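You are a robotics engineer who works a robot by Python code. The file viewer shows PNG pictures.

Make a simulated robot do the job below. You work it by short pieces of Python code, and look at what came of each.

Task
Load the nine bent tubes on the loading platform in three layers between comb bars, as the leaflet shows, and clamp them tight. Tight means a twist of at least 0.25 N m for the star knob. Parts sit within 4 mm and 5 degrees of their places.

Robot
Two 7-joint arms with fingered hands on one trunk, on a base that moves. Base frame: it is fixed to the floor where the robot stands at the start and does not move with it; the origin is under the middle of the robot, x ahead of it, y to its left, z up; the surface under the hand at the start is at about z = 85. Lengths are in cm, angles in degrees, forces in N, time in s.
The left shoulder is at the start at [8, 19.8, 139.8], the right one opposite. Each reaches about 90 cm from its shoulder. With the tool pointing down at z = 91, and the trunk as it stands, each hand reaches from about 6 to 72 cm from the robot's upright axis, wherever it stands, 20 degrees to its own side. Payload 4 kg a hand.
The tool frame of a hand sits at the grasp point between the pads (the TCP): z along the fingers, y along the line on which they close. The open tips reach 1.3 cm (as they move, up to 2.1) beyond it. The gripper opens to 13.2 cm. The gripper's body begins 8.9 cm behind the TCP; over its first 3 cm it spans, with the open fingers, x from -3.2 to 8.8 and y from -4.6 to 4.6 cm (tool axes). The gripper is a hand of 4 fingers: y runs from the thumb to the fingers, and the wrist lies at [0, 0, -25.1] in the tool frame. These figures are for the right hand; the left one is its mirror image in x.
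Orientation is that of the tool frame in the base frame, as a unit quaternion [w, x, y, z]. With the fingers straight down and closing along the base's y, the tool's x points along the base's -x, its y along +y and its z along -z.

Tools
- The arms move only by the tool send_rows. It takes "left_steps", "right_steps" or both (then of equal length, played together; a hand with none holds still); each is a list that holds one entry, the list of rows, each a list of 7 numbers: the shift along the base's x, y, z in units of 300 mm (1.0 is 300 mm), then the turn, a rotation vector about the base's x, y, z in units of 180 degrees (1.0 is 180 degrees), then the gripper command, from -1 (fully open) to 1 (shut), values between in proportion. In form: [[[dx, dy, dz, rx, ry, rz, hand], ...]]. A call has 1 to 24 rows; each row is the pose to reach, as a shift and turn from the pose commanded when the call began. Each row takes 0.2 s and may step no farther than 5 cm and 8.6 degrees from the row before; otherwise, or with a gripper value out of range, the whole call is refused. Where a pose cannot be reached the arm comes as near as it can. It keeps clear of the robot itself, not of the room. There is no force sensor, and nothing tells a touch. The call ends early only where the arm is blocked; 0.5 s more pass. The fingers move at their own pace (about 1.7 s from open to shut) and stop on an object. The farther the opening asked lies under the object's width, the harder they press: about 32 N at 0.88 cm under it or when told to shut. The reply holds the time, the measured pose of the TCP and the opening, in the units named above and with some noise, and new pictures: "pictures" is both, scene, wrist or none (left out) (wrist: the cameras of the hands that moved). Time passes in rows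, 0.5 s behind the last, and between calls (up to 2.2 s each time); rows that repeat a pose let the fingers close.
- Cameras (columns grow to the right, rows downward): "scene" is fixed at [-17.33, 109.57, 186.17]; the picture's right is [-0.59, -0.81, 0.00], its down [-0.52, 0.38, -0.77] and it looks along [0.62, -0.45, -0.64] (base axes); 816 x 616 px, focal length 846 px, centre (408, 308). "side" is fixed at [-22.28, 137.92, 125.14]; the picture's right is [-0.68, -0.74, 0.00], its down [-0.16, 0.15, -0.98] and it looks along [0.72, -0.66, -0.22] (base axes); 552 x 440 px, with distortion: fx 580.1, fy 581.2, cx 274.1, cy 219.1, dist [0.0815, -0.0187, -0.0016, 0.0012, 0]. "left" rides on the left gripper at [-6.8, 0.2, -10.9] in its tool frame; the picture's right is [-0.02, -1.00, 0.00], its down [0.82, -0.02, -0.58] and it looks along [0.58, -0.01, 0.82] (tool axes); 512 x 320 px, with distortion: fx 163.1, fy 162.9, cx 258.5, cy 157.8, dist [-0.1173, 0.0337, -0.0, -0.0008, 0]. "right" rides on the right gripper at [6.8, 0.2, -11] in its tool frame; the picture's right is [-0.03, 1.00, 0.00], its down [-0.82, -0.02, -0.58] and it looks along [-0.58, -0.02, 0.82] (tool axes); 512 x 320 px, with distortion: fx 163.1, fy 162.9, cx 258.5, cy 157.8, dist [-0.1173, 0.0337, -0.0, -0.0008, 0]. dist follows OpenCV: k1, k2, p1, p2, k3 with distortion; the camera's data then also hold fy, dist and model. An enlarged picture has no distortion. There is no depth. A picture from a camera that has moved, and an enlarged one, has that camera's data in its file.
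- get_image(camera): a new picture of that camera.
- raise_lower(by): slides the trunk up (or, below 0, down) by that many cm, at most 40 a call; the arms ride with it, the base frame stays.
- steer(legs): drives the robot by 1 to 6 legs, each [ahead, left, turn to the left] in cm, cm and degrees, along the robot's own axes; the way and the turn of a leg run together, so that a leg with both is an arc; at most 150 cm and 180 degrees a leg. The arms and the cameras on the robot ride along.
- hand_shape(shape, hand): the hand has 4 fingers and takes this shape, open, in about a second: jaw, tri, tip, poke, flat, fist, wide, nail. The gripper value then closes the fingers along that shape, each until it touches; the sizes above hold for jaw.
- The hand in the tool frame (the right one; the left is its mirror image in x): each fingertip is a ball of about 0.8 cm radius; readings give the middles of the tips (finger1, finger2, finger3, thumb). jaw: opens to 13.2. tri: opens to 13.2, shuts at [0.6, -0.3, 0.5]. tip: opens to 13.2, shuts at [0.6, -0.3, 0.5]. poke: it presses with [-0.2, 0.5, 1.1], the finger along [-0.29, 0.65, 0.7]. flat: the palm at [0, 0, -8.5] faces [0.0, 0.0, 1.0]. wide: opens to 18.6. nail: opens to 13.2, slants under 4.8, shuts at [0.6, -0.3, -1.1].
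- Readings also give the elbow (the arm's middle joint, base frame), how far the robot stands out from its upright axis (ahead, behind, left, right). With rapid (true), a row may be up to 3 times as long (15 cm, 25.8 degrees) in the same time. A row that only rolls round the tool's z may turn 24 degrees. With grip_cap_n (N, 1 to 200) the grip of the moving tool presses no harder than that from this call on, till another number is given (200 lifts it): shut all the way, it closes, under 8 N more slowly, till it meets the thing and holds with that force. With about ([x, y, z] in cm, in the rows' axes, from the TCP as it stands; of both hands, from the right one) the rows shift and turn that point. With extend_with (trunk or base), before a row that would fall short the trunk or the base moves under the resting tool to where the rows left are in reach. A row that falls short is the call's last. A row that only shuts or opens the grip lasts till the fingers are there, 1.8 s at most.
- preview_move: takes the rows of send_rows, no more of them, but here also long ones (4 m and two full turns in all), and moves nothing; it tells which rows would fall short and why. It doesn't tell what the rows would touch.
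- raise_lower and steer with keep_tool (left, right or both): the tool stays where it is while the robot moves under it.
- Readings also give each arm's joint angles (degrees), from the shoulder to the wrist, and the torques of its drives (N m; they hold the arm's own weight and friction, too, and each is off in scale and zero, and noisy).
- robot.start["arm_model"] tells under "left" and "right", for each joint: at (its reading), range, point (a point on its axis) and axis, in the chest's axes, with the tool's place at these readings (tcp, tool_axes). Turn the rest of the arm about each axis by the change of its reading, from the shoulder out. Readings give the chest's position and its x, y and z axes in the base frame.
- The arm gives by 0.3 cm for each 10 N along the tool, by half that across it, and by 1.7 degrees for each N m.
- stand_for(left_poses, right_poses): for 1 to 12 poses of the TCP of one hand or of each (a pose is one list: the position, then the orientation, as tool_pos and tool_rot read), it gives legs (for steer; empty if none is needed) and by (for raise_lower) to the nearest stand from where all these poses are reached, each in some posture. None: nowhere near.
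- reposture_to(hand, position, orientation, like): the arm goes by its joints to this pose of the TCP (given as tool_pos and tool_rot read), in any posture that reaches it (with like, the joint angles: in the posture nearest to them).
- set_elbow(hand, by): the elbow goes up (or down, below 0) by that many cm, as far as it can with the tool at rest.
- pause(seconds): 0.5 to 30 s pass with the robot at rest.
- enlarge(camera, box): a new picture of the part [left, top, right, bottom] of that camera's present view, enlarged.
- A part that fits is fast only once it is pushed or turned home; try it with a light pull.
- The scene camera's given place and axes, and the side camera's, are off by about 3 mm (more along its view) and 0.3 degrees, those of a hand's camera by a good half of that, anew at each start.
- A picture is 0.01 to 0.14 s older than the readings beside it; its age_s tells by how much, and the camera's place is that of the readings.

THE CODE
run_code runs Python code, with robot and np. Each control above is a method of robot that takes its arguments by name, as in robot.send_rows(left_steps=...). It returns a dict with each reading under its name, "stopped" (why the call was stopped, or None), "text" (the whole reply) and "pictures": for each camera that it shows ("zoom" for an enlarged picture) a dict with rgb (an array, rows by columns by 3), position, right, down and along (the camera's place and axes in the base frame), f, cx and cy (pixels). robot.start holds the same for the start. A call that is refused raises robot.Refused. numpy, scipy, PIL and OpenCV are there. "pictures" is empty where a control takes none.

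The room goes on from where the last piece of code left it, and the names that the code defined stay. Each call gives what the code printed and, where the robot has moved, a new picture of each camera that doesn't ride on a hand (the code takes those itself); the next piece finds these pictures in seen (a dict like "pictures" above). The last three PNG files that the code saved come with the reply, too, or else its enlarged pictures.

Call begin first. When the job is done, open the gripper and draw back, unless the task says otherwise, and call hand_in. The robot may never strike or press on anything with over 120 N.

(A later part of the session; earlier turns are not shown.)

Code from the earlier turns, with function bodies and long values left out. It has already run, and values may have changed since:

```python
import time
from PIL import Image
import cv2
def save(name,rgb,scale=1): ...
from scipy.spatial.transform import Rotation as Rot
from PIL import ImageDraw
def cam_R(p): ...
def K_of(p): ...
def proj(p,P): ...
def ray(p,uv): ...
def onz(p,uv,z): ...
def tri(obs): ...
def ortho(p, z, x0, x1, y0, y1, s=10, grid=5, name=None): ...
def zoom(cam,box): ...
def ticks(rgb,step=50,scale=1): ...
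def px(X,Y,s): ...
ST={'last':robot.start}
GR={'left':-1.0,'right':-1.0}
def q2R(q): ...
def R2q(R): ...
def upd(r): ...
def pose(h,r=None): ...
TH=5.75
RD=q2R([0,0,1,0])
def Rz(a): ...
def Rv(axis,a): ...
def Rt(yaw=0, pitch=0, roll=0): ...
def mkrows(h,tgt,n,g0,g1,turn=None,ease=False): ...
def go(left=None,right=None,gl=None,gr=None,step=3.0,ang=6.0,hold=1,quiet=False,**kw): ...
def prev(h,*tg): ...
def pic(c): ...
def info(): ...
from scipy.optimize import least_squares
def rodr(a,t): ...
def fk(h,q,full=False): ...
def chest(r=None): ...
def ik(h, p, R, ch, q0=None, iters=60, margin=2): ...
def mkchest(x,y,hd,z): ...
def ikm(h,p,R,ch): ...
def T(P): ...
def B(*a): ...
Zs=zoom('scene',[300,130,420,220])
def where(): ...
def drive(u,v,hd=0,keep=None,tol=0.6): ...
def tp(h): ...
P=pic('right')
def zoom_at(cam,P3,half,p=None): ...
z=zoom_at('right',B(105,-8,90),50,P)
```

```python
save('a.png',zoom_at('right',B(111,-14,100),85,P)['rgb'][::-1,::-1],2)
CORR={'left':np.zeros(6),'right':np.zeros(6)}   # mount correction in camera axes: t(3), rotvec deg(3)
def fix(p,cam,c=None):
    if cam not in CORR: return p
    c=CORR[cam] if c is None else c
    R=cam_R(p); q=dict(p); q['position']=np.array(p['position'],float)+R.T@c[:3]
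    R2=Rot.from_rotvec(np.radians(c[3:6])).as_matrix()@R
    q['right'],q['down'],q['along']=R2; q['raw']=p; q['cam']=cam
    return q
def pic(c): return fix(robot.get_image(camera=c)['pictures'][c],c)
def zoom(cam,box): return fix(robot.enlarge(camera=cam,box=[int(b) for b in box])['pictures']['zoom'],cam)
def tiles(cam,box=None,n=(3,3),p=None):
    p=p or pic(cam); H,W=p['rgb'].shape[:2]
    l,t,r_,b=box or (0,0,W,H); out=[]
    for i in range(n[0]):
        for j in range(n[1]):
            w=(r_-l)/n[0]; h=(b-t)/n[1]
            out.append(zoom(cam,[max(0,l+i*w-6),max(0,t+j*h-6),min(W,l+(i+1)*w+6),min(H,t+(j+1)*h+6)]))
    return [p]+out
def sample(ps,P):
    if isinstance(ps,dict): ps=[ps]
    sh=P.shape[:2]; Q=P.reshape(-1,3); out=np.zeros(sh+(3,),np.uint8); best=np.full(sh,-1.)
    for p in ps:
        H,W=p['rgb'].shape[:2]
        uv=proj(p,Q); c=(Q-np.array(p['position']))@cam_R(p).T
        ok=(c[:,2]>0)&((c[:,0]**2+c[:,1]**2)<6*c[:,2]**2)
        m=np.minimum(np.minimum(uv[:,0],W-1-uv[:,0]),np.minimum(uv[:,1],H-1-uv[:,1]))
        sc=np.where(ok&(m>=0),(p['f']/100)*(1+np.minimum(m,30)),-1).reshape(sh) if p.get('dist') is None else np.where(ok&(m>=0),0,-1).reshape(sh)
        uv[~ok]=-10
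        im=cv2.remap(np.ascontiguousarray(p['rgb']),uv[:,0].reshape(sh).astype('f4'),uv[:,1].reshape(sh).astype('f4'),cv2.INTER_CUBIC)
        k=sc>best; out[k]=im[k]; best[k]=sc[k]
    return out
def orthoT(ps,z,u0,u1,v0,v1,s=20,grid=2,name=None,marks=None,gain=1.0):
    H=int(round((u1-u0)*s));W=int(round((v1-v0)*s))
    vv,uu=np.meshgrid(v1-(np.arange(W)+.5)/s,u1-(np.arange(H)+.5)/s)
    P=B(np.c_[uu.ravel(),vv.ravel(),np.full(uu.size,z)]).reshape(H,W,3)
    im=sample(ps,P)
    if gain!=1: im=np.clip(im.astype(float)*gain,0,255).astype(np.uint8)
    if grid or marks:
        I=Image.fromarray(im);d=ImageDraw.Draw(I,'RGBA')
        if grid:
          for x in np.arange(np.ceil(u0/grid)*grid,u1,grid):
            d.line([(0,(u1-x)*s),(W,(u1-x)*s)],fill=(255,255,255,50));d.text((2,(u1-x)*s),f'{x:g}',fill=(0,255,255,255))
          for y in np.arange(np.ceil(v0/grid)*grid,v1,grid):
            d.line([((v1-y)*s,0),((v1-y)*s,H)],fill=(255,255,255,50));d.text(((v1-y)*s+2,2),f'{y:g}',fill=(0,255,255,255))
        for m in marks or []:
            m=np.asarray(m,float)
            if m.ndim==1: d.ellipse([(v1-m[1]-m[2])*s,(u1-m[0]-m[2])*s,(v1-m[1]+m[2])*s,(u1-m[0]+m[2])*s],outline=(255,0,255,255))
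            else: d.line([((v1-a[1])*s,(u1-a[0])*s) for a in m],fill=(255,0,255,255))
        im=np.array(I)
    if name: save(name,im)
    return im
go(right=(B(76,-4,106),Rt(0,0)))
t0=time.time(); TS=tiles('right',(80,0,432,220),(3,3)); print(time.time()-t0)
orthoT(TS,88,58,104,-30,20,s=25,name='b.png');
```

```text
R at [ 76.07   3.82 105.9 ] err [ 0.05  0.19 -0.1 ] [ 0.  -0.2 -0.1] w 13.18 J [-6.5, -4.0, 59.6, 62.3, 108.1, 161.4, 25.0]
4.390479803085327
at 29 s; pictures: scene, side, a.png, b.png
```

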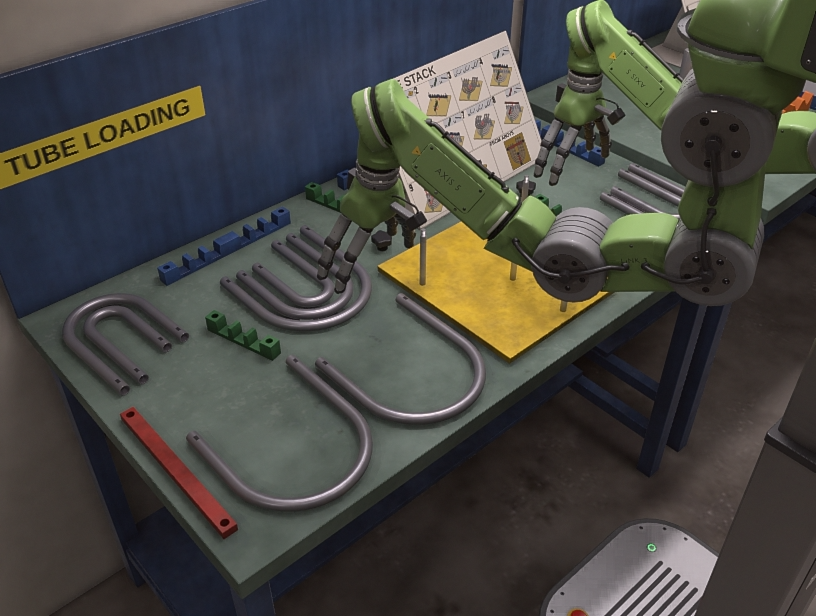

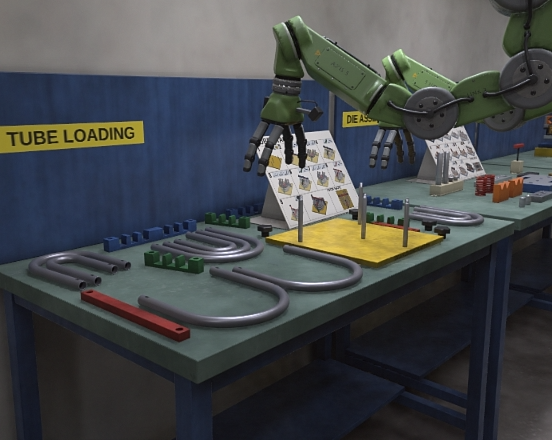

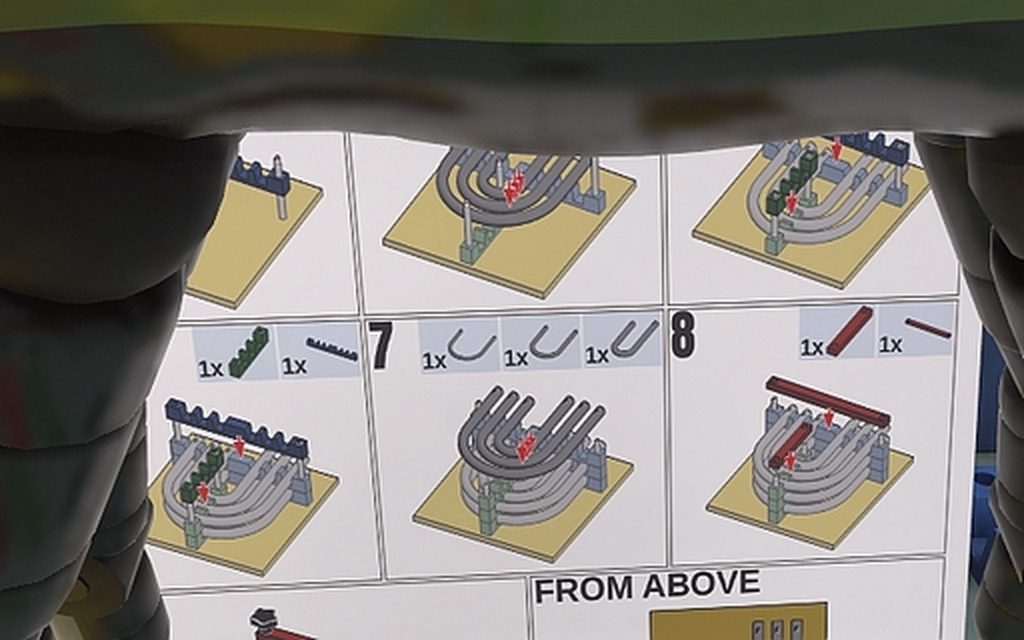

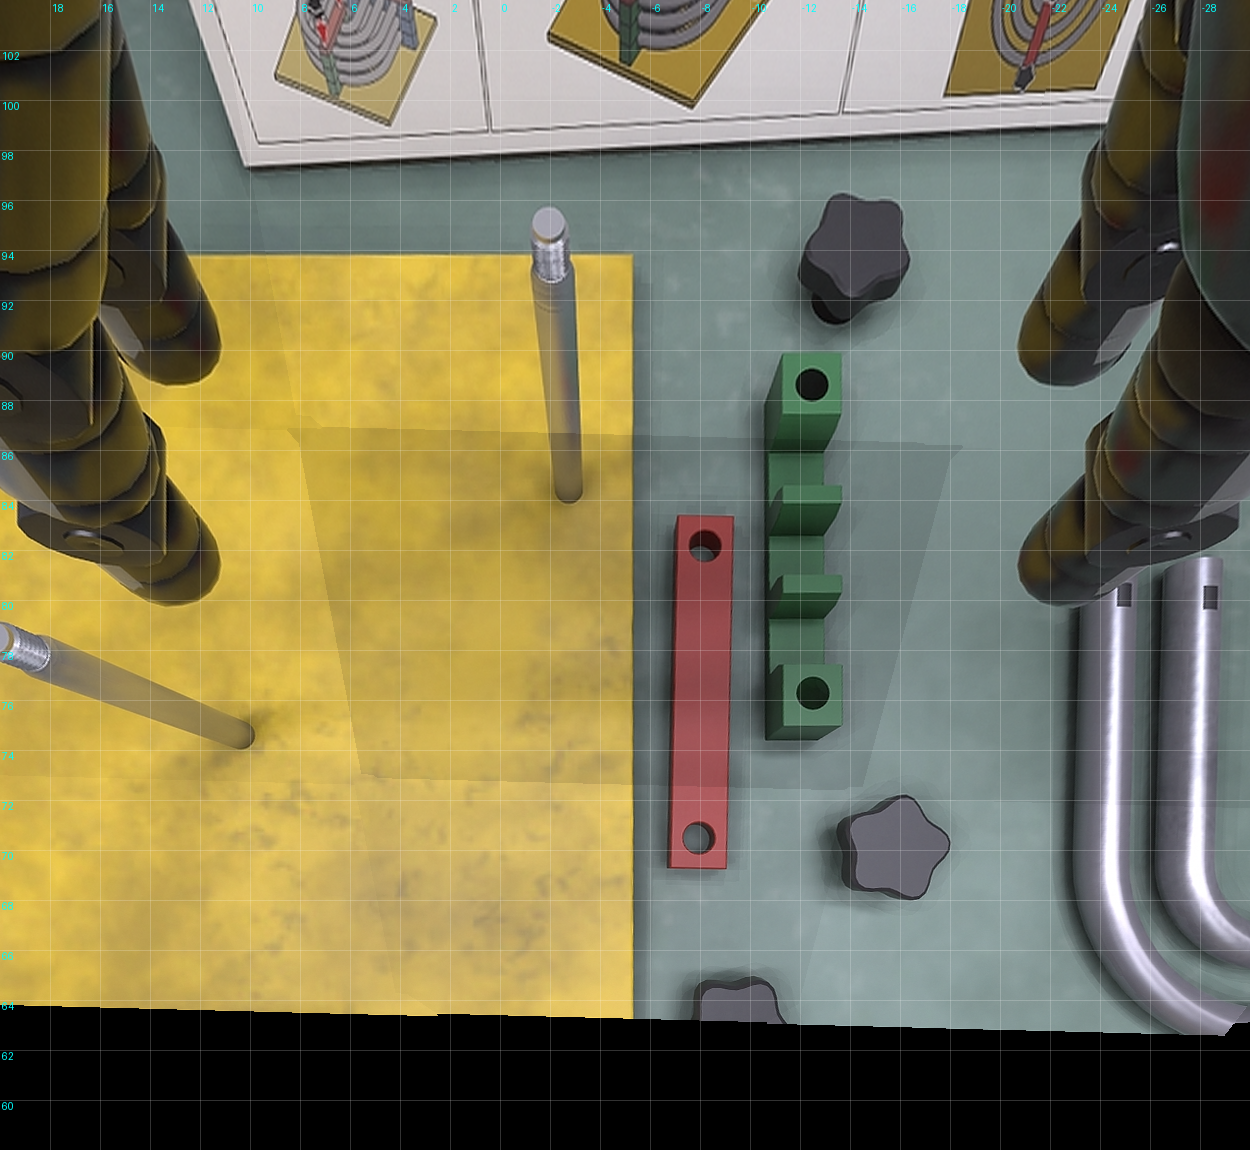

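```python
from scipy.ndimage import gaussian_filter, map_coordinates
from scipy.optimize import minimize
def circ(p,c,r0,r1,win=0.8,s=50,sign=0):
    # c table coords (u,v,z); returns refined (u,v,z), radius, score, patch
    hw=win+r1+0.3
    im=orthoT(p,c[2],c[0]-hw,c[0]+hw,c[1]-hw,c[1]+hw,s=s,grid=0)
    g=gaussian_filter(np.sqrt(im.astype(float)),(1.3,1.3,0)); gy,gx=np.gradient(g,axis=(0,1))
    N=im.shape[0]; th=np.linspace(0,2*np.pi,72,endpoint=False); ct,st=np.cos(th),np.sin(th)
    def score(x,y,r,order=1):
        X=np.asarray(x)[...,None]+r*ct; Y=np.asarray(y)[...,None]+r*st
        if order==0:
            Xi=np.clip(np.round(X).astype(int),0,N-1);Yi=np.clip(np.round(Y).astype(int),0,N-1)
            d=gx[Yi,Xi]*ct[:,None]+gy[Yi,Xi]*st[:,None]
        else:
            d=np.stack([map_coordinates(gx[...,k],[Y,X],order=1)*ct+map_coordinates(gy[...,k],[Y,X],order=1)*st for k in range(3)],-1)
        m=np.linalg.norm(d,axis=-1) if sign==0 else np.maximum(0,sign*d.sum(-1)/1.7)
        return np.sqrt(m+1e-3).mean(-1)
    c0=(N-1)/2; a=np.arange(-win*s,win*s+1,1.5)+c0; X,Y=np.meshgrid(a,a); best=(-1,)
    for r in np.arange(r0*s,r1*s+.1,1.0):
        sc=score(X,Y,r,0); i=np.unravel_index(sc.argmax(),sc.shape)
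        if sc[i]>best[0]: best=(sc[i],X[i],Y[i],r)
    o=minimize(lambda x:-score(x[0],x[1],np.clip(x[2],r0*s,r1*s)),best[1:],method='Nelder-Mead',options=dict(initial_simplex=np.array(best[1:])+np.r_[np.zeros((1,3)),np.eye(3)],xatol=.05,fatol=1e-5))
    x,y,r=o.x; r=np.clip(r,r0*s,r1*s)
    pat=cv2.resize(im,(200,200),interpolation=cv2.INTER_CUBIC); k=200/N
    for t in np.arange(0,6.28,0.5): cv2.circle(pat,(int(round((x+.5+r*np.cos(t))*k-.5)),int(round((y+.5+r*np.sin(t))*k-.5))),1,(255,0,255),-1)
    return np.array([c[0]+hw-(y+.5)/s,c[1]+hw-(x+.5)/s,c[2]]),r/s,-o.fun,pat
def sheet(pats,cols=8,name='a.png',labels=None):
    h,w=pats[0].shape[:2]; rows=-(-len(pats)//cols); S=np.zeros((rows*h,min(cols,len(pats))*w,3),np.uint8)
    for i,p in enumerate(pats):
        p=p.copy()
        if labels: cv2.putText(p,str(labels[i]),(3,14),cv2.FONT_HERSHEY_SIMPLEX,0.45,(0,255,255),1)
        S[i//cols*h:(i//cols+1)*h,i%cols*w:(i%cols+1)*w]=p
    save(name,S)
FE={'A':[85.7,24.6,98.8],'B':[85.6,-3.0,98.8],'C':[75.1,10.85,98.8],'D':[62.7,10.8,98.8],'G1':[88.6,-12.45,88],'G2':[76.3,-12.5,88],'R1':[82.9,-8.4,86.5],'R2':[70.5,-8.1,86.5]}
def vis(cam,p,P):
    uv=proj(p,B(P))[0]; c=cam_R(p)@(B(P)-p['position'])
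    if c[2]<=0 or c[0]**2+c[1]**2>2.0*c[2]**2: return False
    x,y=uv
    if not(20<x<492 and 12<y<235): return False
    if y>108 and (112<x<200 or 315<x<400): return False
    return True
OBS=[]
def collect(cam,names=None):
    p=pic(cam); pats=[];lab=[]
    for n in names or FE:
        if not vis(cam,p,FE[n]): continue
        z=zoom_at(cam,B(FE[n]),42,p)
        post=n in 'ABCD'
        c,r,sc,pat=circ(z,FE[n],*((0.36,0.46) if post else (0.62,0.74)),win=0.7)
        OBS.append(dict(cam=cam,n=n,z=z,uv=proj(z,B(c))[0],c=c,r=r,sc=sc,view=ST['last']['time_s'],ok=True))
        pats.append(pat);lab.append(f'{len(OBS)-1} {n} {sc:.2f} r{r:.2f}')
    return pats,lab
PA=[];LA=[]
for pos,yaw in [((76,-4,106),0),((66,2,104),0),((72,6,103),45),((78,4,104),90),((80,2,104),135)]:
    go(right=(B(*pos),Rt(yaw)),quiet=True)
    a,b=collect('right'); PA+=a;LA+=b
sheet(PA,8,'a.png',LA)
for o in OBS: print(o['n'],o['c'],end=' | ')
print(ST['last']['right_joint angles'])
```

```text
A [85.318 25.034 98.8  ] | B [85.4   -2.656 98.8  ] | G1 [ 88.645 -12.544  88.   ] | G2 [ 76.27  -12.562  88.   ] | R1 [82.853 -8.454 86.5  ] | R2 [70.533 -8.195 86.5  ] | B [85.649 -2.823 98.8  ] | D [62.696 11.145 98.8  ] | G1 [ 88.777 -12.608  88.   ] | R1 [82.953 -8.519 86.5  ] | R2 [70.635 -8.245 86.5  ] | C [75.146 11.478 98.8  ] | D [62.54 11.5  98.8 ] | G1 [ 88.839 -12.405  88.   ] | G2 [ 76.404 -12.397  88.   ] | R1 [83.001 -8.263 86.5  ] | R2 [70.658 -7.982 86.5  ] | A [85.147 24.429 98.8  ] | B [85.408 -2.4   98.8  ] | C [74.957 11.542 98.8  ] | B [85.302 -2.294 98.8  ] | C [74.931 11.56  98.8  ] | D [62.581 11.523 98.8  ] | G2 [ 76.431 -12.109  88.   ] | R1 [83.102 -8.045 86.5  ] | R2 [70.853 -7.734 86.5  ] | [-12.9, 2.5, 77.0, 21.6, 135.5, 126.2, -76.7]
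at 37 s; pictures: scene, side, a.png
```

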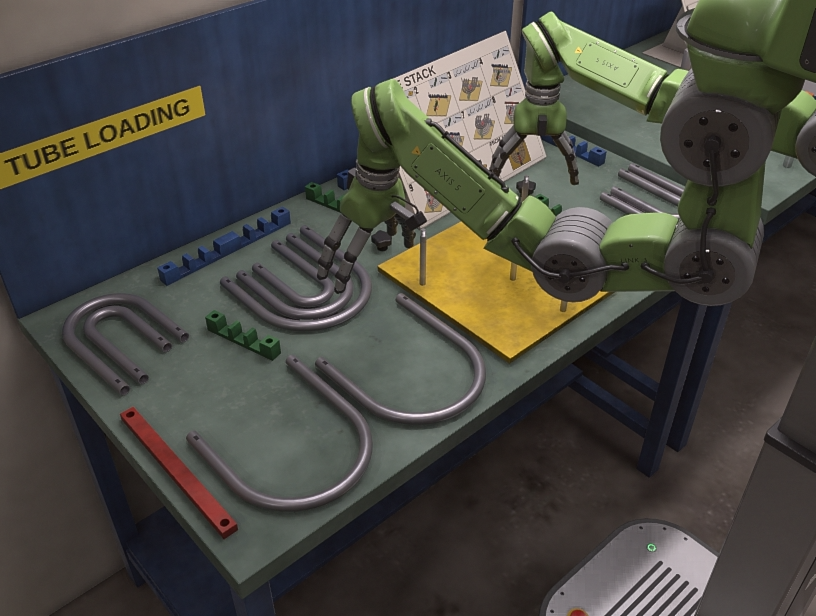

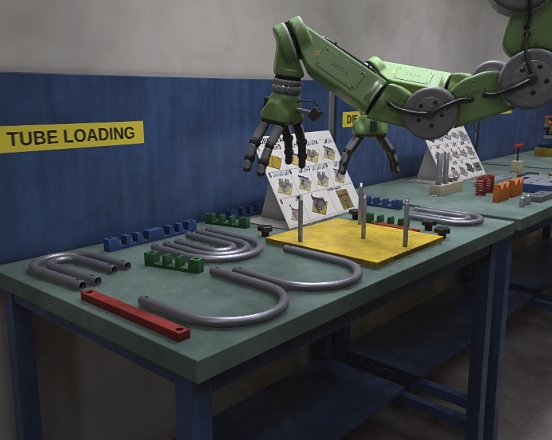

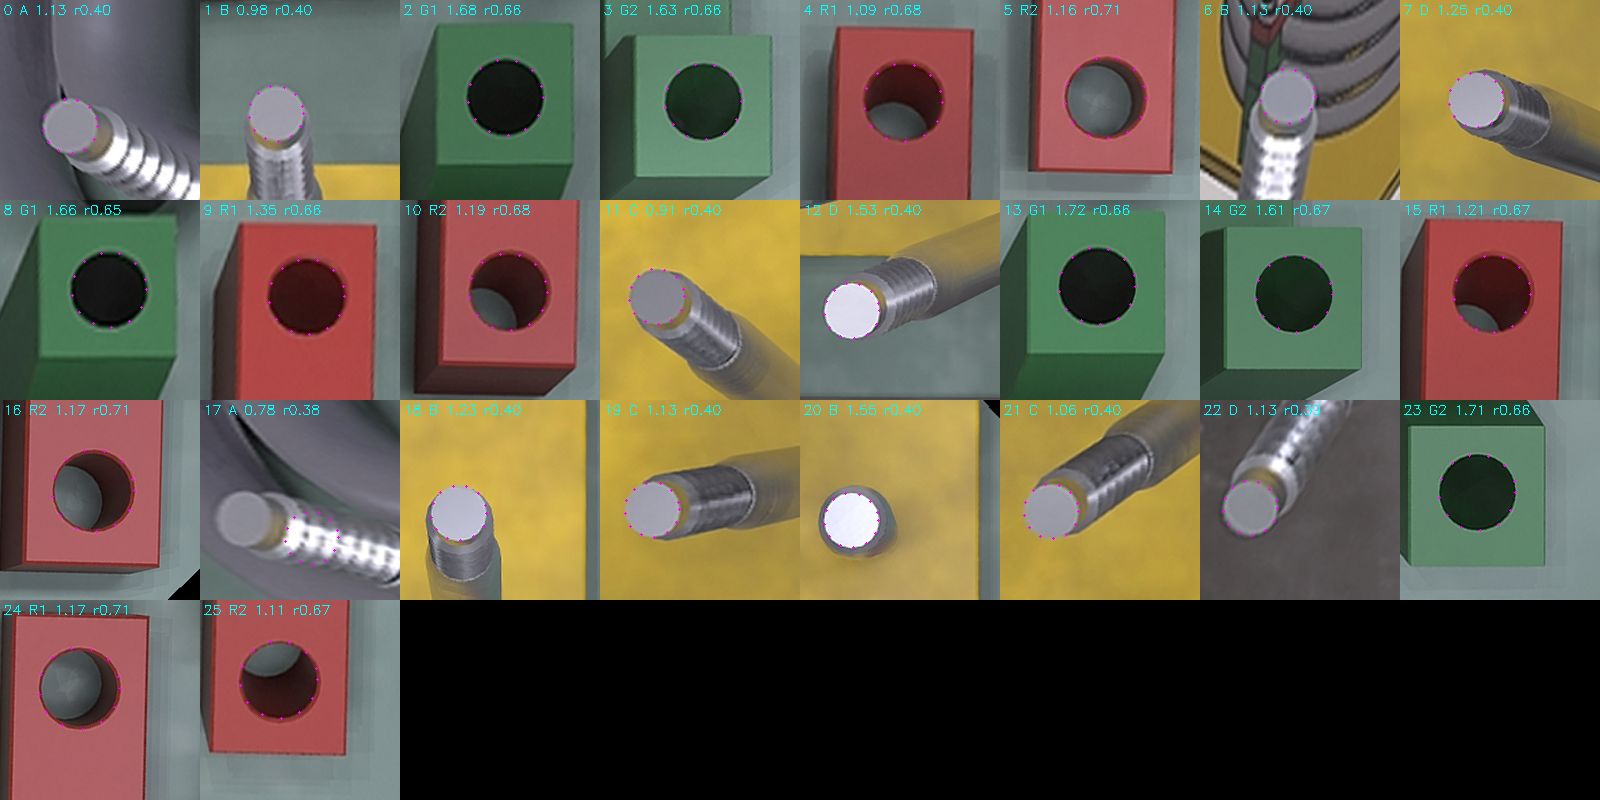

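```python
OBS[17]['ok']=False
FE.update(A=[85.3,25.0,98.8],B=[85.45,-2.6,98.8],C=[75.0,11.3,98.8],D=[62.6,11.3,98.8])
PA=[];LA=[]
for pos,yaw,pit in [((76,2,103),180,0),((74,4,104),90,0),((70,8,104),0,0),((72,-2,103),-45,0),((74,-8,103),-90,0),((72,-12,98),-45,0),((74,-14,94),0,0),((66,0,108),0,15)]:
    go(right=(B(*pos),Rt(yaw,pit)),quiet=True) if pos!=(66,0,108) else (go(right=(B(72,-14,106),Rt(0,10)),quiet=True),go(right=(B(*pos),Rt(yaw,pit)),quiet=True))
    a,b=collect('right'); PA+=a;LA+=b
sheet([cv2.resize(p,(150,150),interpolation=cv2.INTER_AREA) for p in PA],10,'a.png',LA)
go(right=(B(66,-24,106),Rt(0,10)),quiet=True)
PA=[];LA=[]
for pos,yaw,pit in [((72,24,105),-180,0),((66,14,104),-180,0),((74,14,104),-135,0),((76,12,104),-90,0),((78,12,104),-45,0),((76,16,104),0,0),((74,14,104),-90,0),((72,18,104),-180,0),((74,14,104),-225,0),((74,12,104),-270,0)]:
    go(left=(B(*pos),Rt(yaw,pit)),quiet=True)
    a,b=collect('left'); PA+=a;LA+=b
sheet([cv2.resize(p,(150,150),interpolation=cv2.INTER_AREA) for p in PA],10,'b.png',LA)
print(ST['last']['left_joint angles'])
```

```text
STOPPED: stopped in row 6 (right hand): the arm was blocked (arm near the robot's body); the commanded pose is now the measured one
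R at [ 66.75  -4.32 107.06] err [-1.32 12.95  1.06] [ 0.4 -3.   0.3] w 13.18 J [4.3, -44.5, 76.8, 91.6, 124.4, 143.9, 29.3]
[-24.1, -3.0, 66.7, 49.1, 60.3, -148.1, -95.7]
at 86 s; pictures: scene, side, a.png, b.png
```

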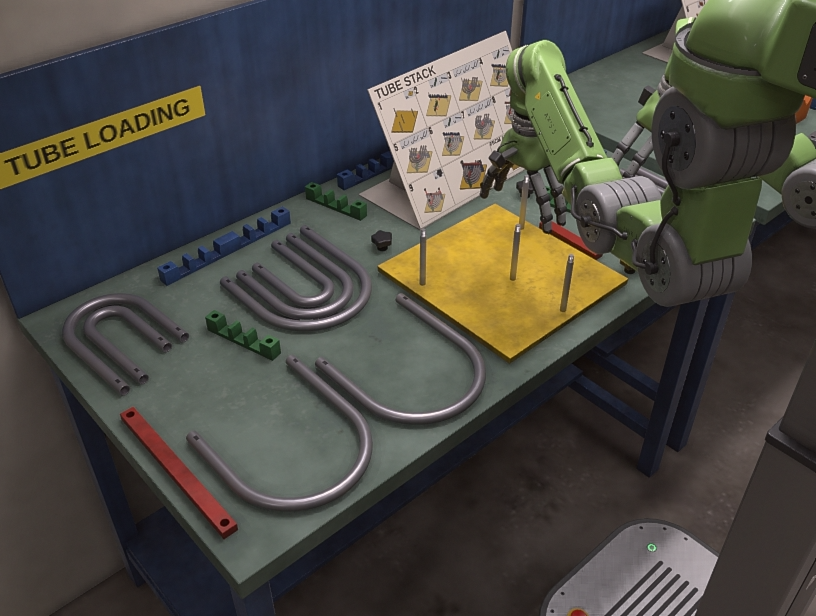

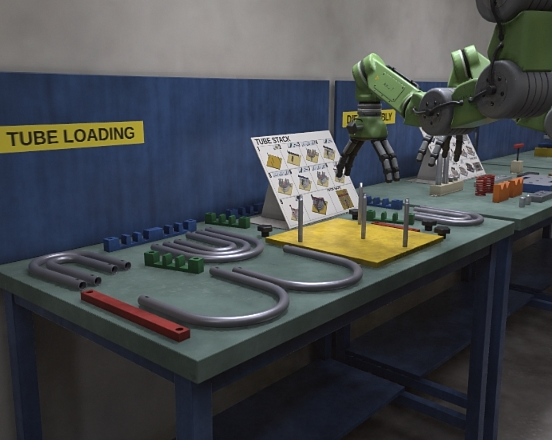

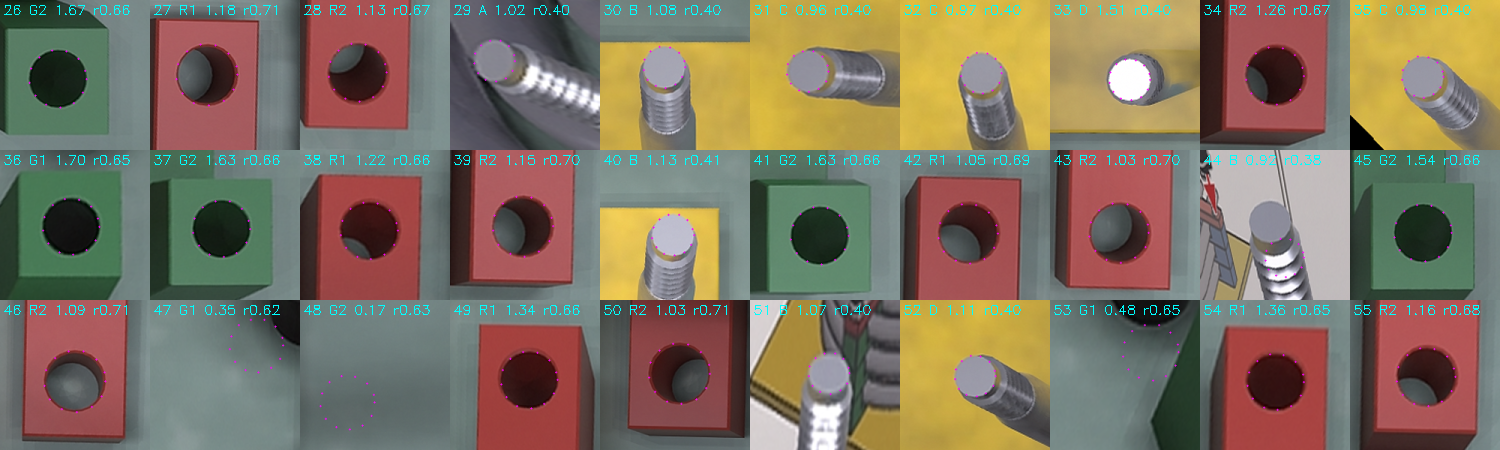

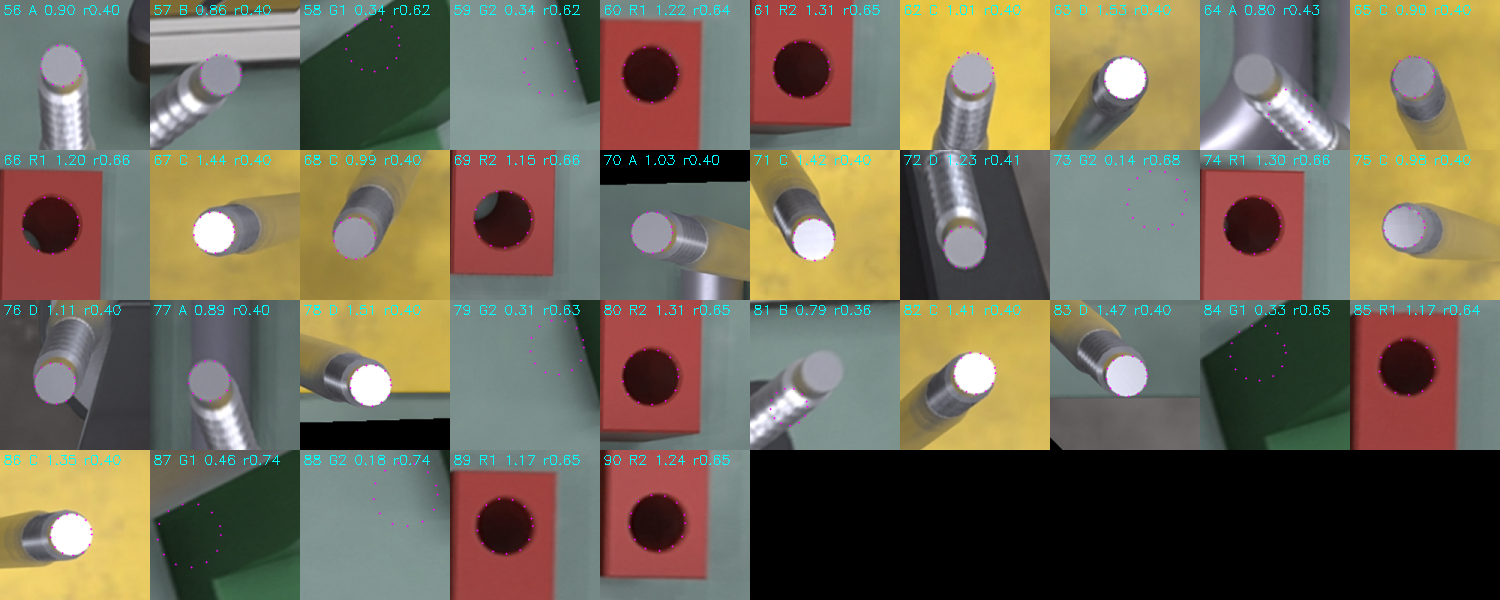

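```python
print([(i,o['n'],o['view']) for i,o in enumerate(OBS) if 38<i<58])
go(left=(B(76,36,105),Rt(-180,5)))
info()
TS=tiles('right',(40,0,472,240),(3,3))
orthoT(TS,88,58,104,-40,10,s=20,name='a.png');
save('b.png',zoom('scene',[500,170,660,290])['rgb'])
```

```text
[(39, 'R2', 50.2), (40, 'B', 52.2), (41, 'G2', 52.2), (42, 'R1', 52.2), (43, 'R2', 52.2), (44, 'B', 54.3), (45, 'G2', 54.3), (46, 'R2', 54.3), (47, 'G1', 56.6), (48, 'G2', 56.6), (49, 'R1', 56.6), (50, 'R2', 56.6), (51, 'B', 59.9), (52, 'D', 59.9), (53, 'G1', 59.9), (54, 'R1', 59.9), (55, 'R2', 59.9), (56, 'A', 64.6), (57, 'B', 64.6)]
L at [ 72.04  43.44 104.86] err [ 0.03  0.01 -0.14] [ 0.2 -0.  -0. ] w 13.17 J [7.6, -16.7, 81.8, 46.9, 51.7, -136.1, -46.5]
time_s 90.0
left_tool_pos [72.04, 43.44, 104.86]
left_tool_rot [-0.004, 0.998, 0.05, 0.044]
left_gripper_width 13.17
left_shape jaw
left_fingertips [[-1.78, 7.43, 0.47], [1.77, 7.37, 0.51], [1.83, -7.42, 0.5], [-1.74, -7.43, 0.45]]
left_joint angles [7.6, -16.7, 81.8, 46.9, 51.7, -136.1, -46.5]
left_joint torques [0.2, 12.98, 14.01, 4.7, 0.25, 0.05, -0.01]
left_elbow [40.63, 36.17, 122.06]
right_tool_pos [66.64, -4.43, 107.01]
right_tool_rot [0.113, -0.052, 0.992, 0.007]
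right_gripper_width 13.18
right_shape jaw
right_fingertips [[1.8, 7.43, 0.47], [-1.78, 7.41, 0.49], [-1.83, -7.42, 0.46], [1.78, -7.34, 0.48]]
right_joint angles [4.3, -44.5, 76.9, 91.6, 124.2, 144.1, 29.2]
right_joint torques [1.07, 6.56, 9.21, 6.11, -0.2, -0.03, 0.12]
right_elbow [33.59, -5.82, 117.36]
left joints allow a turn about the tool's z of [140.0, -220.0]
trunk travel left (down, up) [-82.7, 1.3]
robot x, y, heading [23.37, 12.48, 6.2]
stands out [55.3, 27.5, 33.6, 30.0]
chest position [23.49, 12.96, 141.85]
chest axes [[0.9946, 0.1042, -0.0015], [-0.1042, 0.9946, 0.0001], [0.0015, 0.0001, 1.0]]
at 90 s; pictures: scene, side, a.png, b.png
```

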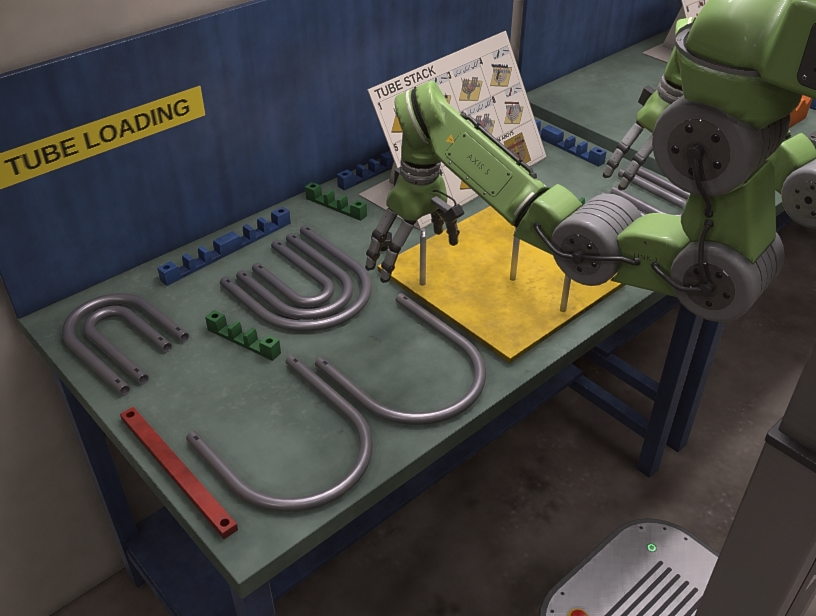

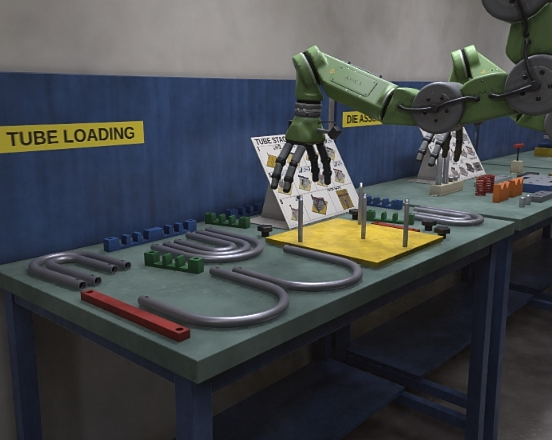

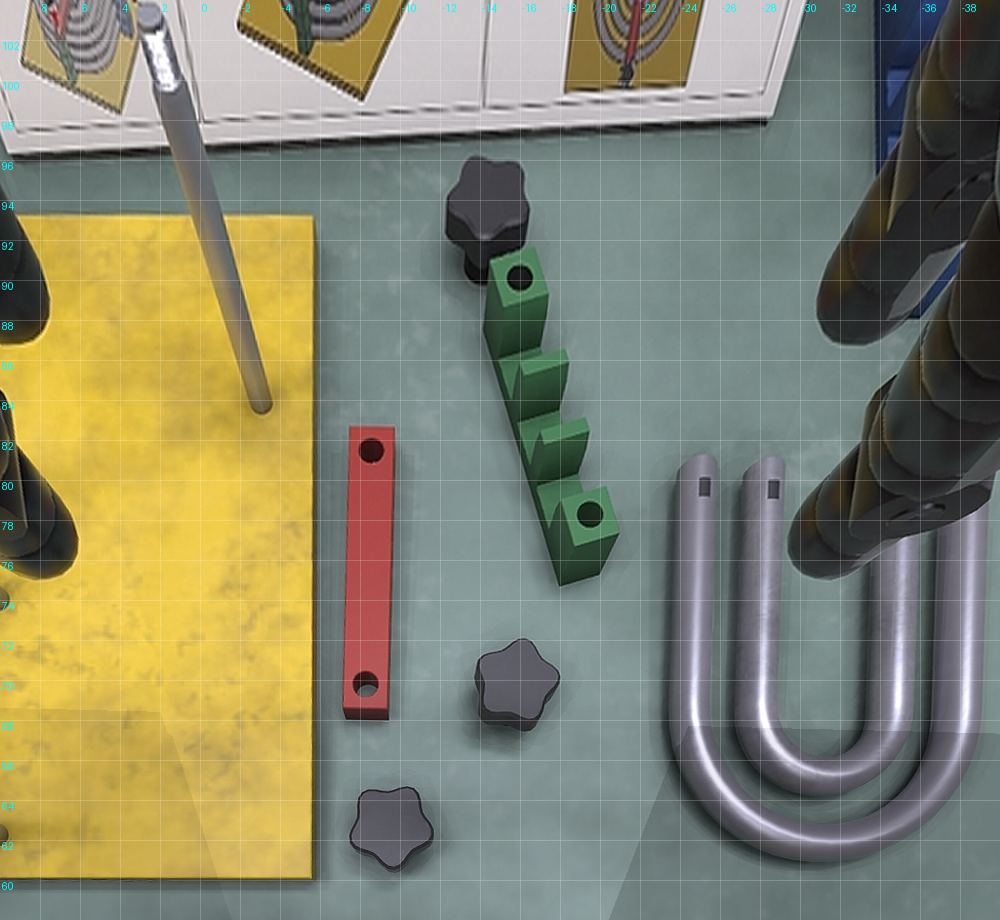

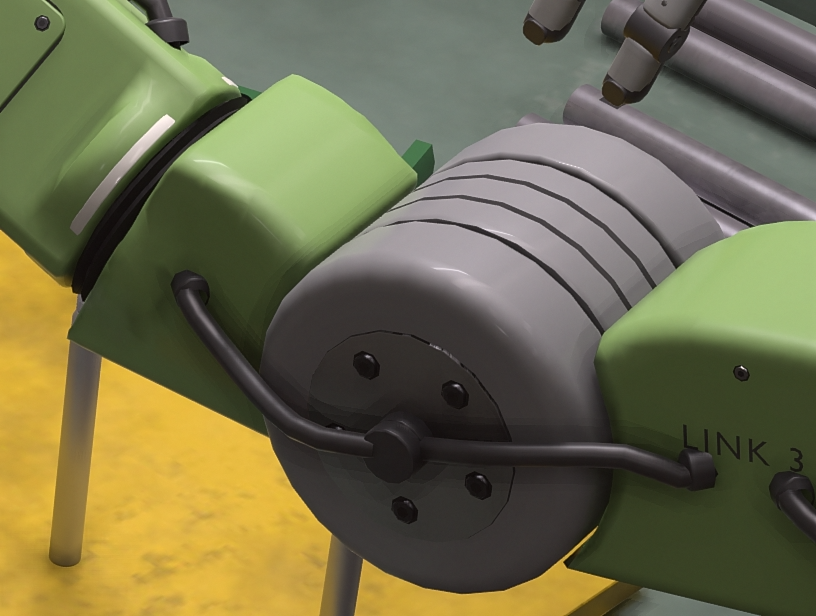

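```python
for i in (17,44,47,48,53,58,59,64,73,79,81,84,87,88): OBS[i]['ok']=False
def BA(obs,per_view=True,show=True):
    names=sorted(set(o['n'] for o in obs)); views=sorted(set((o['cam'],o['view']) for o in obs))
    def unpack(x):
        c={'left':x[:6],'right':x[6:12]}; P={n:x[12+3*i:15+3*i] for i,n in enumerate(names)}
        k=12+3*len(names); vv={v:x[k+6*i:k+6*i+6] for i,v in enumerate(views)} if per_view else None
        return c,P,vv
    def res(x,raw=False):
        c,P,vv=unpack(x); r=[]
        for o in obs:
            cc=c[o['cam']]+(vv[(o['cam'],o['view'])] if per_view else 0)
            z=fix(o['z']['raw'],o['cam'],cc); X=B(P[o['n']])
            d=np.linalg.norm(X-z['position']); r.append((proj(z,X)[0]-o['uv'])*d/z['f']/0.02)
        r=np.concatenate(r)
        if raw: return r.reshape(-1,2)*0.02
        pr=[x[:3]/0.2,x[3:6]/0.25,x[6:9]/0.2,x[9:12]/0.25]
        if per_view: pr+=[np.r_[v[:3]/0.04,v[3:]/0.08] for v in vv.values()]
        return np.r_[r,np.concatenate(pr)]
    x0=np.r_[np.zeros(12),np.concatenate([FE[n] for n in names]),np.zeros(6*len(views) if per_view else 0)]
    s=least_squares(res,x0,loss='soft_l1'); c,P,vv=unpack(s.x); r=res(s.x,True)
    if show:
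        print(c); print({n:np.round(p,2) for n,p in P.items()}); print('rms',np.sqrt((r**2).mean()),'max',np.abs(r).max())
        if per_view: print('view sd',np.std(list(vv.values()),0))
    return c,P,vv,r
good=[o for o in OBS if o['ok']]
c,P,vv,r=BA(good,False)
for o,e in zip(good,r): print(o['cam'][0],o['view'],o['n'],np.round(e,2),end=' | ')
print()
c,P,vv,r=BA(good,True)
print(np.linalg.norm(P['A']-P['B']),np.linalg.norm(P['C']-P['D']),np.linalg.norm(P['G1']-P['G2']),np.linalg.norm(P['R1']-P['R2']))
```

```text
{'left': array([ 0.095, -0.07 , -0.171, -0.012,  0.092,  0.015]), 'right': array([ 0.058, -0.098, -0.019,  0.054, -0.274, -0.062])}
{'A': array([85.34, 25.44, 98.78]), 'B': array([85.26, -2.46, 98.94]), 'C': array([74.88, 11.44, 98.9 ]), 'D': array([62.45, 11.38, 98.89]), 'G1': array([ 88.64, -12.26,  87.94]), 'G2': array([ 76.28, -12.36,  87.8 ]), 'R1': array([83.01, -8.26, 86.16]), 'R2': array([70.51, -7.97, 86.2 ])}
rms 0.0781260148005245 max 0.4486927864508202
r 29.7 A [0.01 0.04] | r 29.7 B [0.04 0.06] | r 29.7 G1 [0.07 0.03] | r 29.7 G2 [0.04 0.03] | r 29.7 R1 [0.02 0.07] | r 29.7 R2 [0.07 0.02] | r 31.1 B [ 0.14 -0.02] | r 31.1 D [ 0.24 -0.2 ] | r 31.1 G1 [ 0.09 -0.07] | r 31.1 R1 [ 0.11 -0.11] | r 31.1 R2 [ 0.12 -0.18] | r 33.1 C [ 0.02 -0.03] | r 33.1 D [-0.11 -0.04] | r 33.1 G1 [-0.04  0.  ] | r 33.1 G2 [-0.03 -0.04] | r 33.1 R1 [-0.07  0.  ] | r 33.1 R2 [ 0.   -0.03] | r 35.3 B [-0.11  0.02] | r 35.3 C [-0.07  0.06] | r 37.3 B [ 0.   -0.02] | r 37.3 C [-0.06  0.12] | r 37.3 D [0.02 0.13] | r 37.3 G2 [-0.    0.02] | r 37.3 R1 [-0.03  0.01] | r 37.3 R2 [0.04 0.11] | r 39.6 G2 [-0.05 -0.05] | r 39.6 R1 [-0.03 -0.05] | r 39.6 R2 [-0.05 -0.01] | r 43.6 A [ 0.01 -0.01] | r 43.6 B [ 0.04 -0.01] | r 43.6 C [ 0.02 -0.01] | r 47.5 C [0.13 0.  ] | r 47.5 D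 [0.08 0.02] | r 47.5 R2 [0.04 0.01] | r 50.2 C [-0.06 -0.05] | r 50.2 G1 [-0.11 -0.01] | r 50.2 G2 [-0.09 -0.03] | r 50.2 R1 [-0.08  0.01] | r 50.2 R2 [-0.08 -0.06] | r 52.2 B [-0.04  0.  ] | r 52.2 G2 [ 0.02 -0.02] | r 52.2 R1 [0.01 0.01] | r 52.2 R2 [ 0.03 -0.  ] | r 54.3 G2 [-0.01  0.04] | r 54.3 R2 [0.02 0.06] | r 56.6 R1 [-0.04  0.01] | r 56.6 R2 [-0.    0.01] | r 59.9 B [-0.01  0.07] | r 59.9 D [ 0.   -0.01] | r 59.9 R1 [-0.01  0.05] | r 59.9 R2 [-0.   -0.02] | l 64.6 A [ 0.13 -0.08] | l 64.6 B [-0.01  0.  ] | l 64.6 R1 [ 0.08 -0.01] | l 64.6 R2 [ 0.02 -0.02] | l 66.3 C [0.04 0.01] | l 66.3 D [0.03 0.09] | l 68.5 C [-0.07  0.05] | l 68.5 R1 [-0.11 -0.  ] | l 70.7 C [-0.1   0.08] | l 72.9 C [ 0.03 -0.11] | l 72.9 R2 [ 0.09 -0.02] | l 74.8 A [ 0.03 -0.  ] | l 74.8 C [ 0.02 -0.01] | l 74.8 D [ 0.08 -0.08] | l 74.8 R1 [-0.03  0.02] | l 78.5 C [ 0.   -0.12] | l 78.5 D [-0.  -0.2] | l 82.0 A [-0.    0.12] | l 82.0 D [-0.    0.45] | l 82.0 R2 [-0.01  0.25] | l 84.1 C [-0.07 -0.04] | l 84.1 D [-0.1  -0.02] | l 84.1 R1 [-0.14 -0.11] | l 86.2 C [0.   0.09] | l 86.2 R1 [-0.03  0.06] | l 86.2 R2 [-0.02  0.05] | 
{'left': array([ 0.09 , -0.01 , -0.161, -0.069,  0.119, -0.013]), 'right': array([ 0.113, -0.116, -0.087,  0.186, -0.179, -0.025])}
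{'A': array([85.26, 25.31, 98.96]), 'B': array([85.27, -2.44, 98.96]), 'C': array([74.86, 11.43, 98.97]), 'D': array([62.41, 11.41, 98.97]), 'G1': array([ 88.78, -12.34,  87.85]), 'G2': array([ 76.28, -12.33,  87.92]), 'R1': array([82.98, -8.24, 86.24]), 'R2': array([70.53, -7.97, 86.25])}
rms 0.006720305526763209 max 0.0233087399003674
view sd [0.044 0.049 0.043 0.048 0.038 0.028]
27.75232990981464 12.45381093287196 12.497240072677771 12.458896677238194
at 90 s; pictures: none, as the robot has not moved
```

```python
def BA2(obs,sp=0.08,sr=0.15):
    names=sorted(set(o['n'] for o in obs)); views=sorted(set((o['cam'],o['view']) for o in obs))
    def unpack(x):
        c={'left':x[:6],'right':x[6:12]}; P={n:x[12+3*i:15+3*i] for i,n in enumerate(names)}
        k=12+3*len(names); return c,P,{v:x[k+6*i:k+6*i+6] for i,v in enumerate(views)}
    def res(x):
        c,P,vv=unpack(x); r=[]
        for o in obs:
            z=fix(o['z']['raw'],o['cam'],c[o['cam']]+vv[(o['cam'],o['view'])]); X=B(P[o['n']])
            d=np.linalg.norm(X-z['position']); r.append((proj(z,X)[0]-o['uv'])*d/z['f']/0.012)
        pr=[x[:3]/0.2,x[3:6]/0.2,x[6:9]/0.2,x[9:12]/0.2]+[np.r_[v[:3]/sp,v[3:]/sr] for v in vv.values()]
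        return np.r_[np.concatenate(r),np.concatenate(pr)]
    x0=np.r_[np.zeros(12),np.concatenate([FE[n] for n in names]),np.zeros(6*len(views))]
    s=least_squares(res,x0); J=s.jac; cov=np.linalg.inv(J.T@J)
    return unpack(s.x)+(np.sqrt(np.diag(cov)),s.cost)
c,P,vv,sd,cost=BA2(good)
print(c,sd[:24],cost);print({n:np.round(p,2) for n,p in P.items()}); print(np.std(list(vv.values()),0))
print(np.linalg.norm(P['A']-P['B']),np.linalg.norm(P['C']-P['D']))
CORR.update(c); POST={n:P[n].copy() for n in 'ABCD'}; FE.update({n:P[n] for n in P})
# --- mover with book-keeping of the commanded pose
CMD={}
def sync(*hs):
    for h in hs or ('left','right'): CMD[h]=pose(h)
sync()
LOG=[]
def rows_to(h,wps,gs):
    p0,R0=CMD[h]
    return [[float(x) for x in [*((np.array(p)-p0)/30),*((R*R0.inv()).as_rotvec()/np.pi),g]] for (p,R),g in zip(wps,gs)]
def play(paths,**kw):
    # paths: {hand:[(p,R,g),...]} equal length
    n=len(next(iter(paths.values()))); i=0
    while i<n:
        m=min(24,n-i)
        args={h+'_steps':[rows_to(h,[(a[0],a[1]) for a in w[i:i+m]],[a[2] for a in w[i:i+m]])] for h,w in paths.items()}
        r=upd(robot.send_rows(**args,**kw))
        for h,w in paths.items(): CMD[h]=(np.array(w[i+m-1][0],float),w[i+m-1][1]); GR[h]=w[i+m-1][2]
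        short='short' in r['text'] or 'could not' in r['text']
        if short: print('TEXT:',[l for l in r['text'].split('\n') if 'short' in l or 'could not' in l])
        if r.get('stopped') or short:
            sync(*paths); ST['fail']=True; return r
        i+=m
    ST['fail']=False
    for h in paths: LOG.append((h,CMD[h],pose(h)))
    return r
class Halt(Exception): pass
def go(left=None,right=None,gl=None,gr=None,step=3.0,ang=6.0,hold=1,quiet=False,soft=False,**kw):
    Tg={h:t for h,t in (('left',left),('right',right)) if t is not None}
    G={'left':gl,'right':gr}
    for h in G:
        if G[h] is not None and h not in Tg: Tg[h]=(None,None)
    Tg={h:(CMD[h][0] if t[0] is None else np.array(t[0],float), CMD[h][1] if t[1] is None else t[1]) for h,t in Tg.items()}
    n=1
    for h,(p,R) in Tg.items():
        p0,R0=CMD[h]
        n=max(n,int(np.ceil(np.linalg.norm(p-p0)/step-1e-6)),int(np.ceil(np.degrees((R*R0.inv()).magnitude())/ang-1e-6)))
    paths={}
    for h,(p,R) in Tg.items():
        p0,R0=CMD[h]; rv=(R*R0.inv()).as_rotvec(); g=GR[h] if G[h] is None else G[h]
        ss=list(np.arange(1,n+1)/n)
        if n>=3: ss=[0.35/n]+ss[:-1]+[1-0.35/n,1.0]
        paths[h]=[(p0+(p-p0)*s,Rot.from_rotvec(rv*s)*R0,g) for s in ss+[1.0]*hold]
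    r=play(paths,**kw)
    for h,(p,R) in Tg.items():
        p0,R0=pose(h); e=T(p0-p); a=T(np.degrees((R0*R.inv()).as_rotvec()))
        if not quiet or np.linalg.norm(e)>0.4: print(f"{h[0].upper()} at {np.round(T(p0),2)} err {np.round(e,2)} {np.round(a,1)} w {r[h+'_gripper_width']} J {r[h+'_joint angles']}")
    if ST['fail'] and not soft: raise Halt('move fell short or was stopped')
    return r
def drive(u,v,hd=0,keep=None,tol=0.8):
    w=where(); legs=[]
    if abs(hd-w[2])>tol: legs.append([0,0,float(hd-w[2])]); h=hd
    else: h=w[2]
    d=Rz(-h).apply([u-w[0],v-w[1],0]); legs.append([float(d[0]),float(d[1]),0])
    kw={'keep_tool':keep} if keep else {}
    r=upd(robot.steer(legs=legs,**kw)); sync(); print('robot at',where(),'chest z',r['chest position'][2])
    if r.get('stopped'): raise Halt('drive stopped')
    return r
go(right=(B(76,-18,102),Rt(0,0)))
go(right=(B(73,-31,100),Rt(0,0)))
TS=tiles('right',(100,0,412,200),(3,3))
orthoT(TS,85.9,58,92,-44,-12,s=32,grid=1,name='a.png');
```

```text
{'left': array([ 0.082, -0.033, -0.128, -0.061,  0.091, -0.007]), 'right': array([ 0.132, -0.146, -0.053,  0.19 , -0.163,  0.   ])} [0.032 0.08  0.112 0.066 0.077 0.088 0.032 0.082 0.109 0.057 0.075 0.083 0.047 0.05  0.139 0.036 0.033 0.135 0.023 0.023 0.133 0.031 0.029 0.133] 25.90876334178672
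{'A': array([85.24, 25.31, 98.93]), 'B': array([85.27, -2.43, 98.92]), 'C': array([74.85, 11.43, 98.94]), 'D': array([62.4 , 11.41, 98.95]), 'G1': array([ 88.78, -12.32,  87.83]), 'G2': array([ 76.29, -12.33,  87.87]), 'R1': array([82.99, -8.23, 86.21]), 'R2': array([70.54, -7.96, 86.22])}
[0.051 0.051 0.054 0.063 0.044 0.049]
27.736072451168024 12.45301908978299
R at [ 76.08 -17.9  102.12] err [0.08 0.1  0.12] [ 0.3 -0.1  0.1] w 13.18 J [11.8, -7.1, 66.9, 51.1, 123.7, 143.6, 21.9]
R at [ 73.06 -30.91 100.33] err [0.06 0.09 0.33] [ 0.3 -0.1  0.1] w 13.18 J [28.7, -2.9, 62.5, 48.1, 128.3, 137.5, 9.5]
at 95 s; pictures: scene, side, a.png
```

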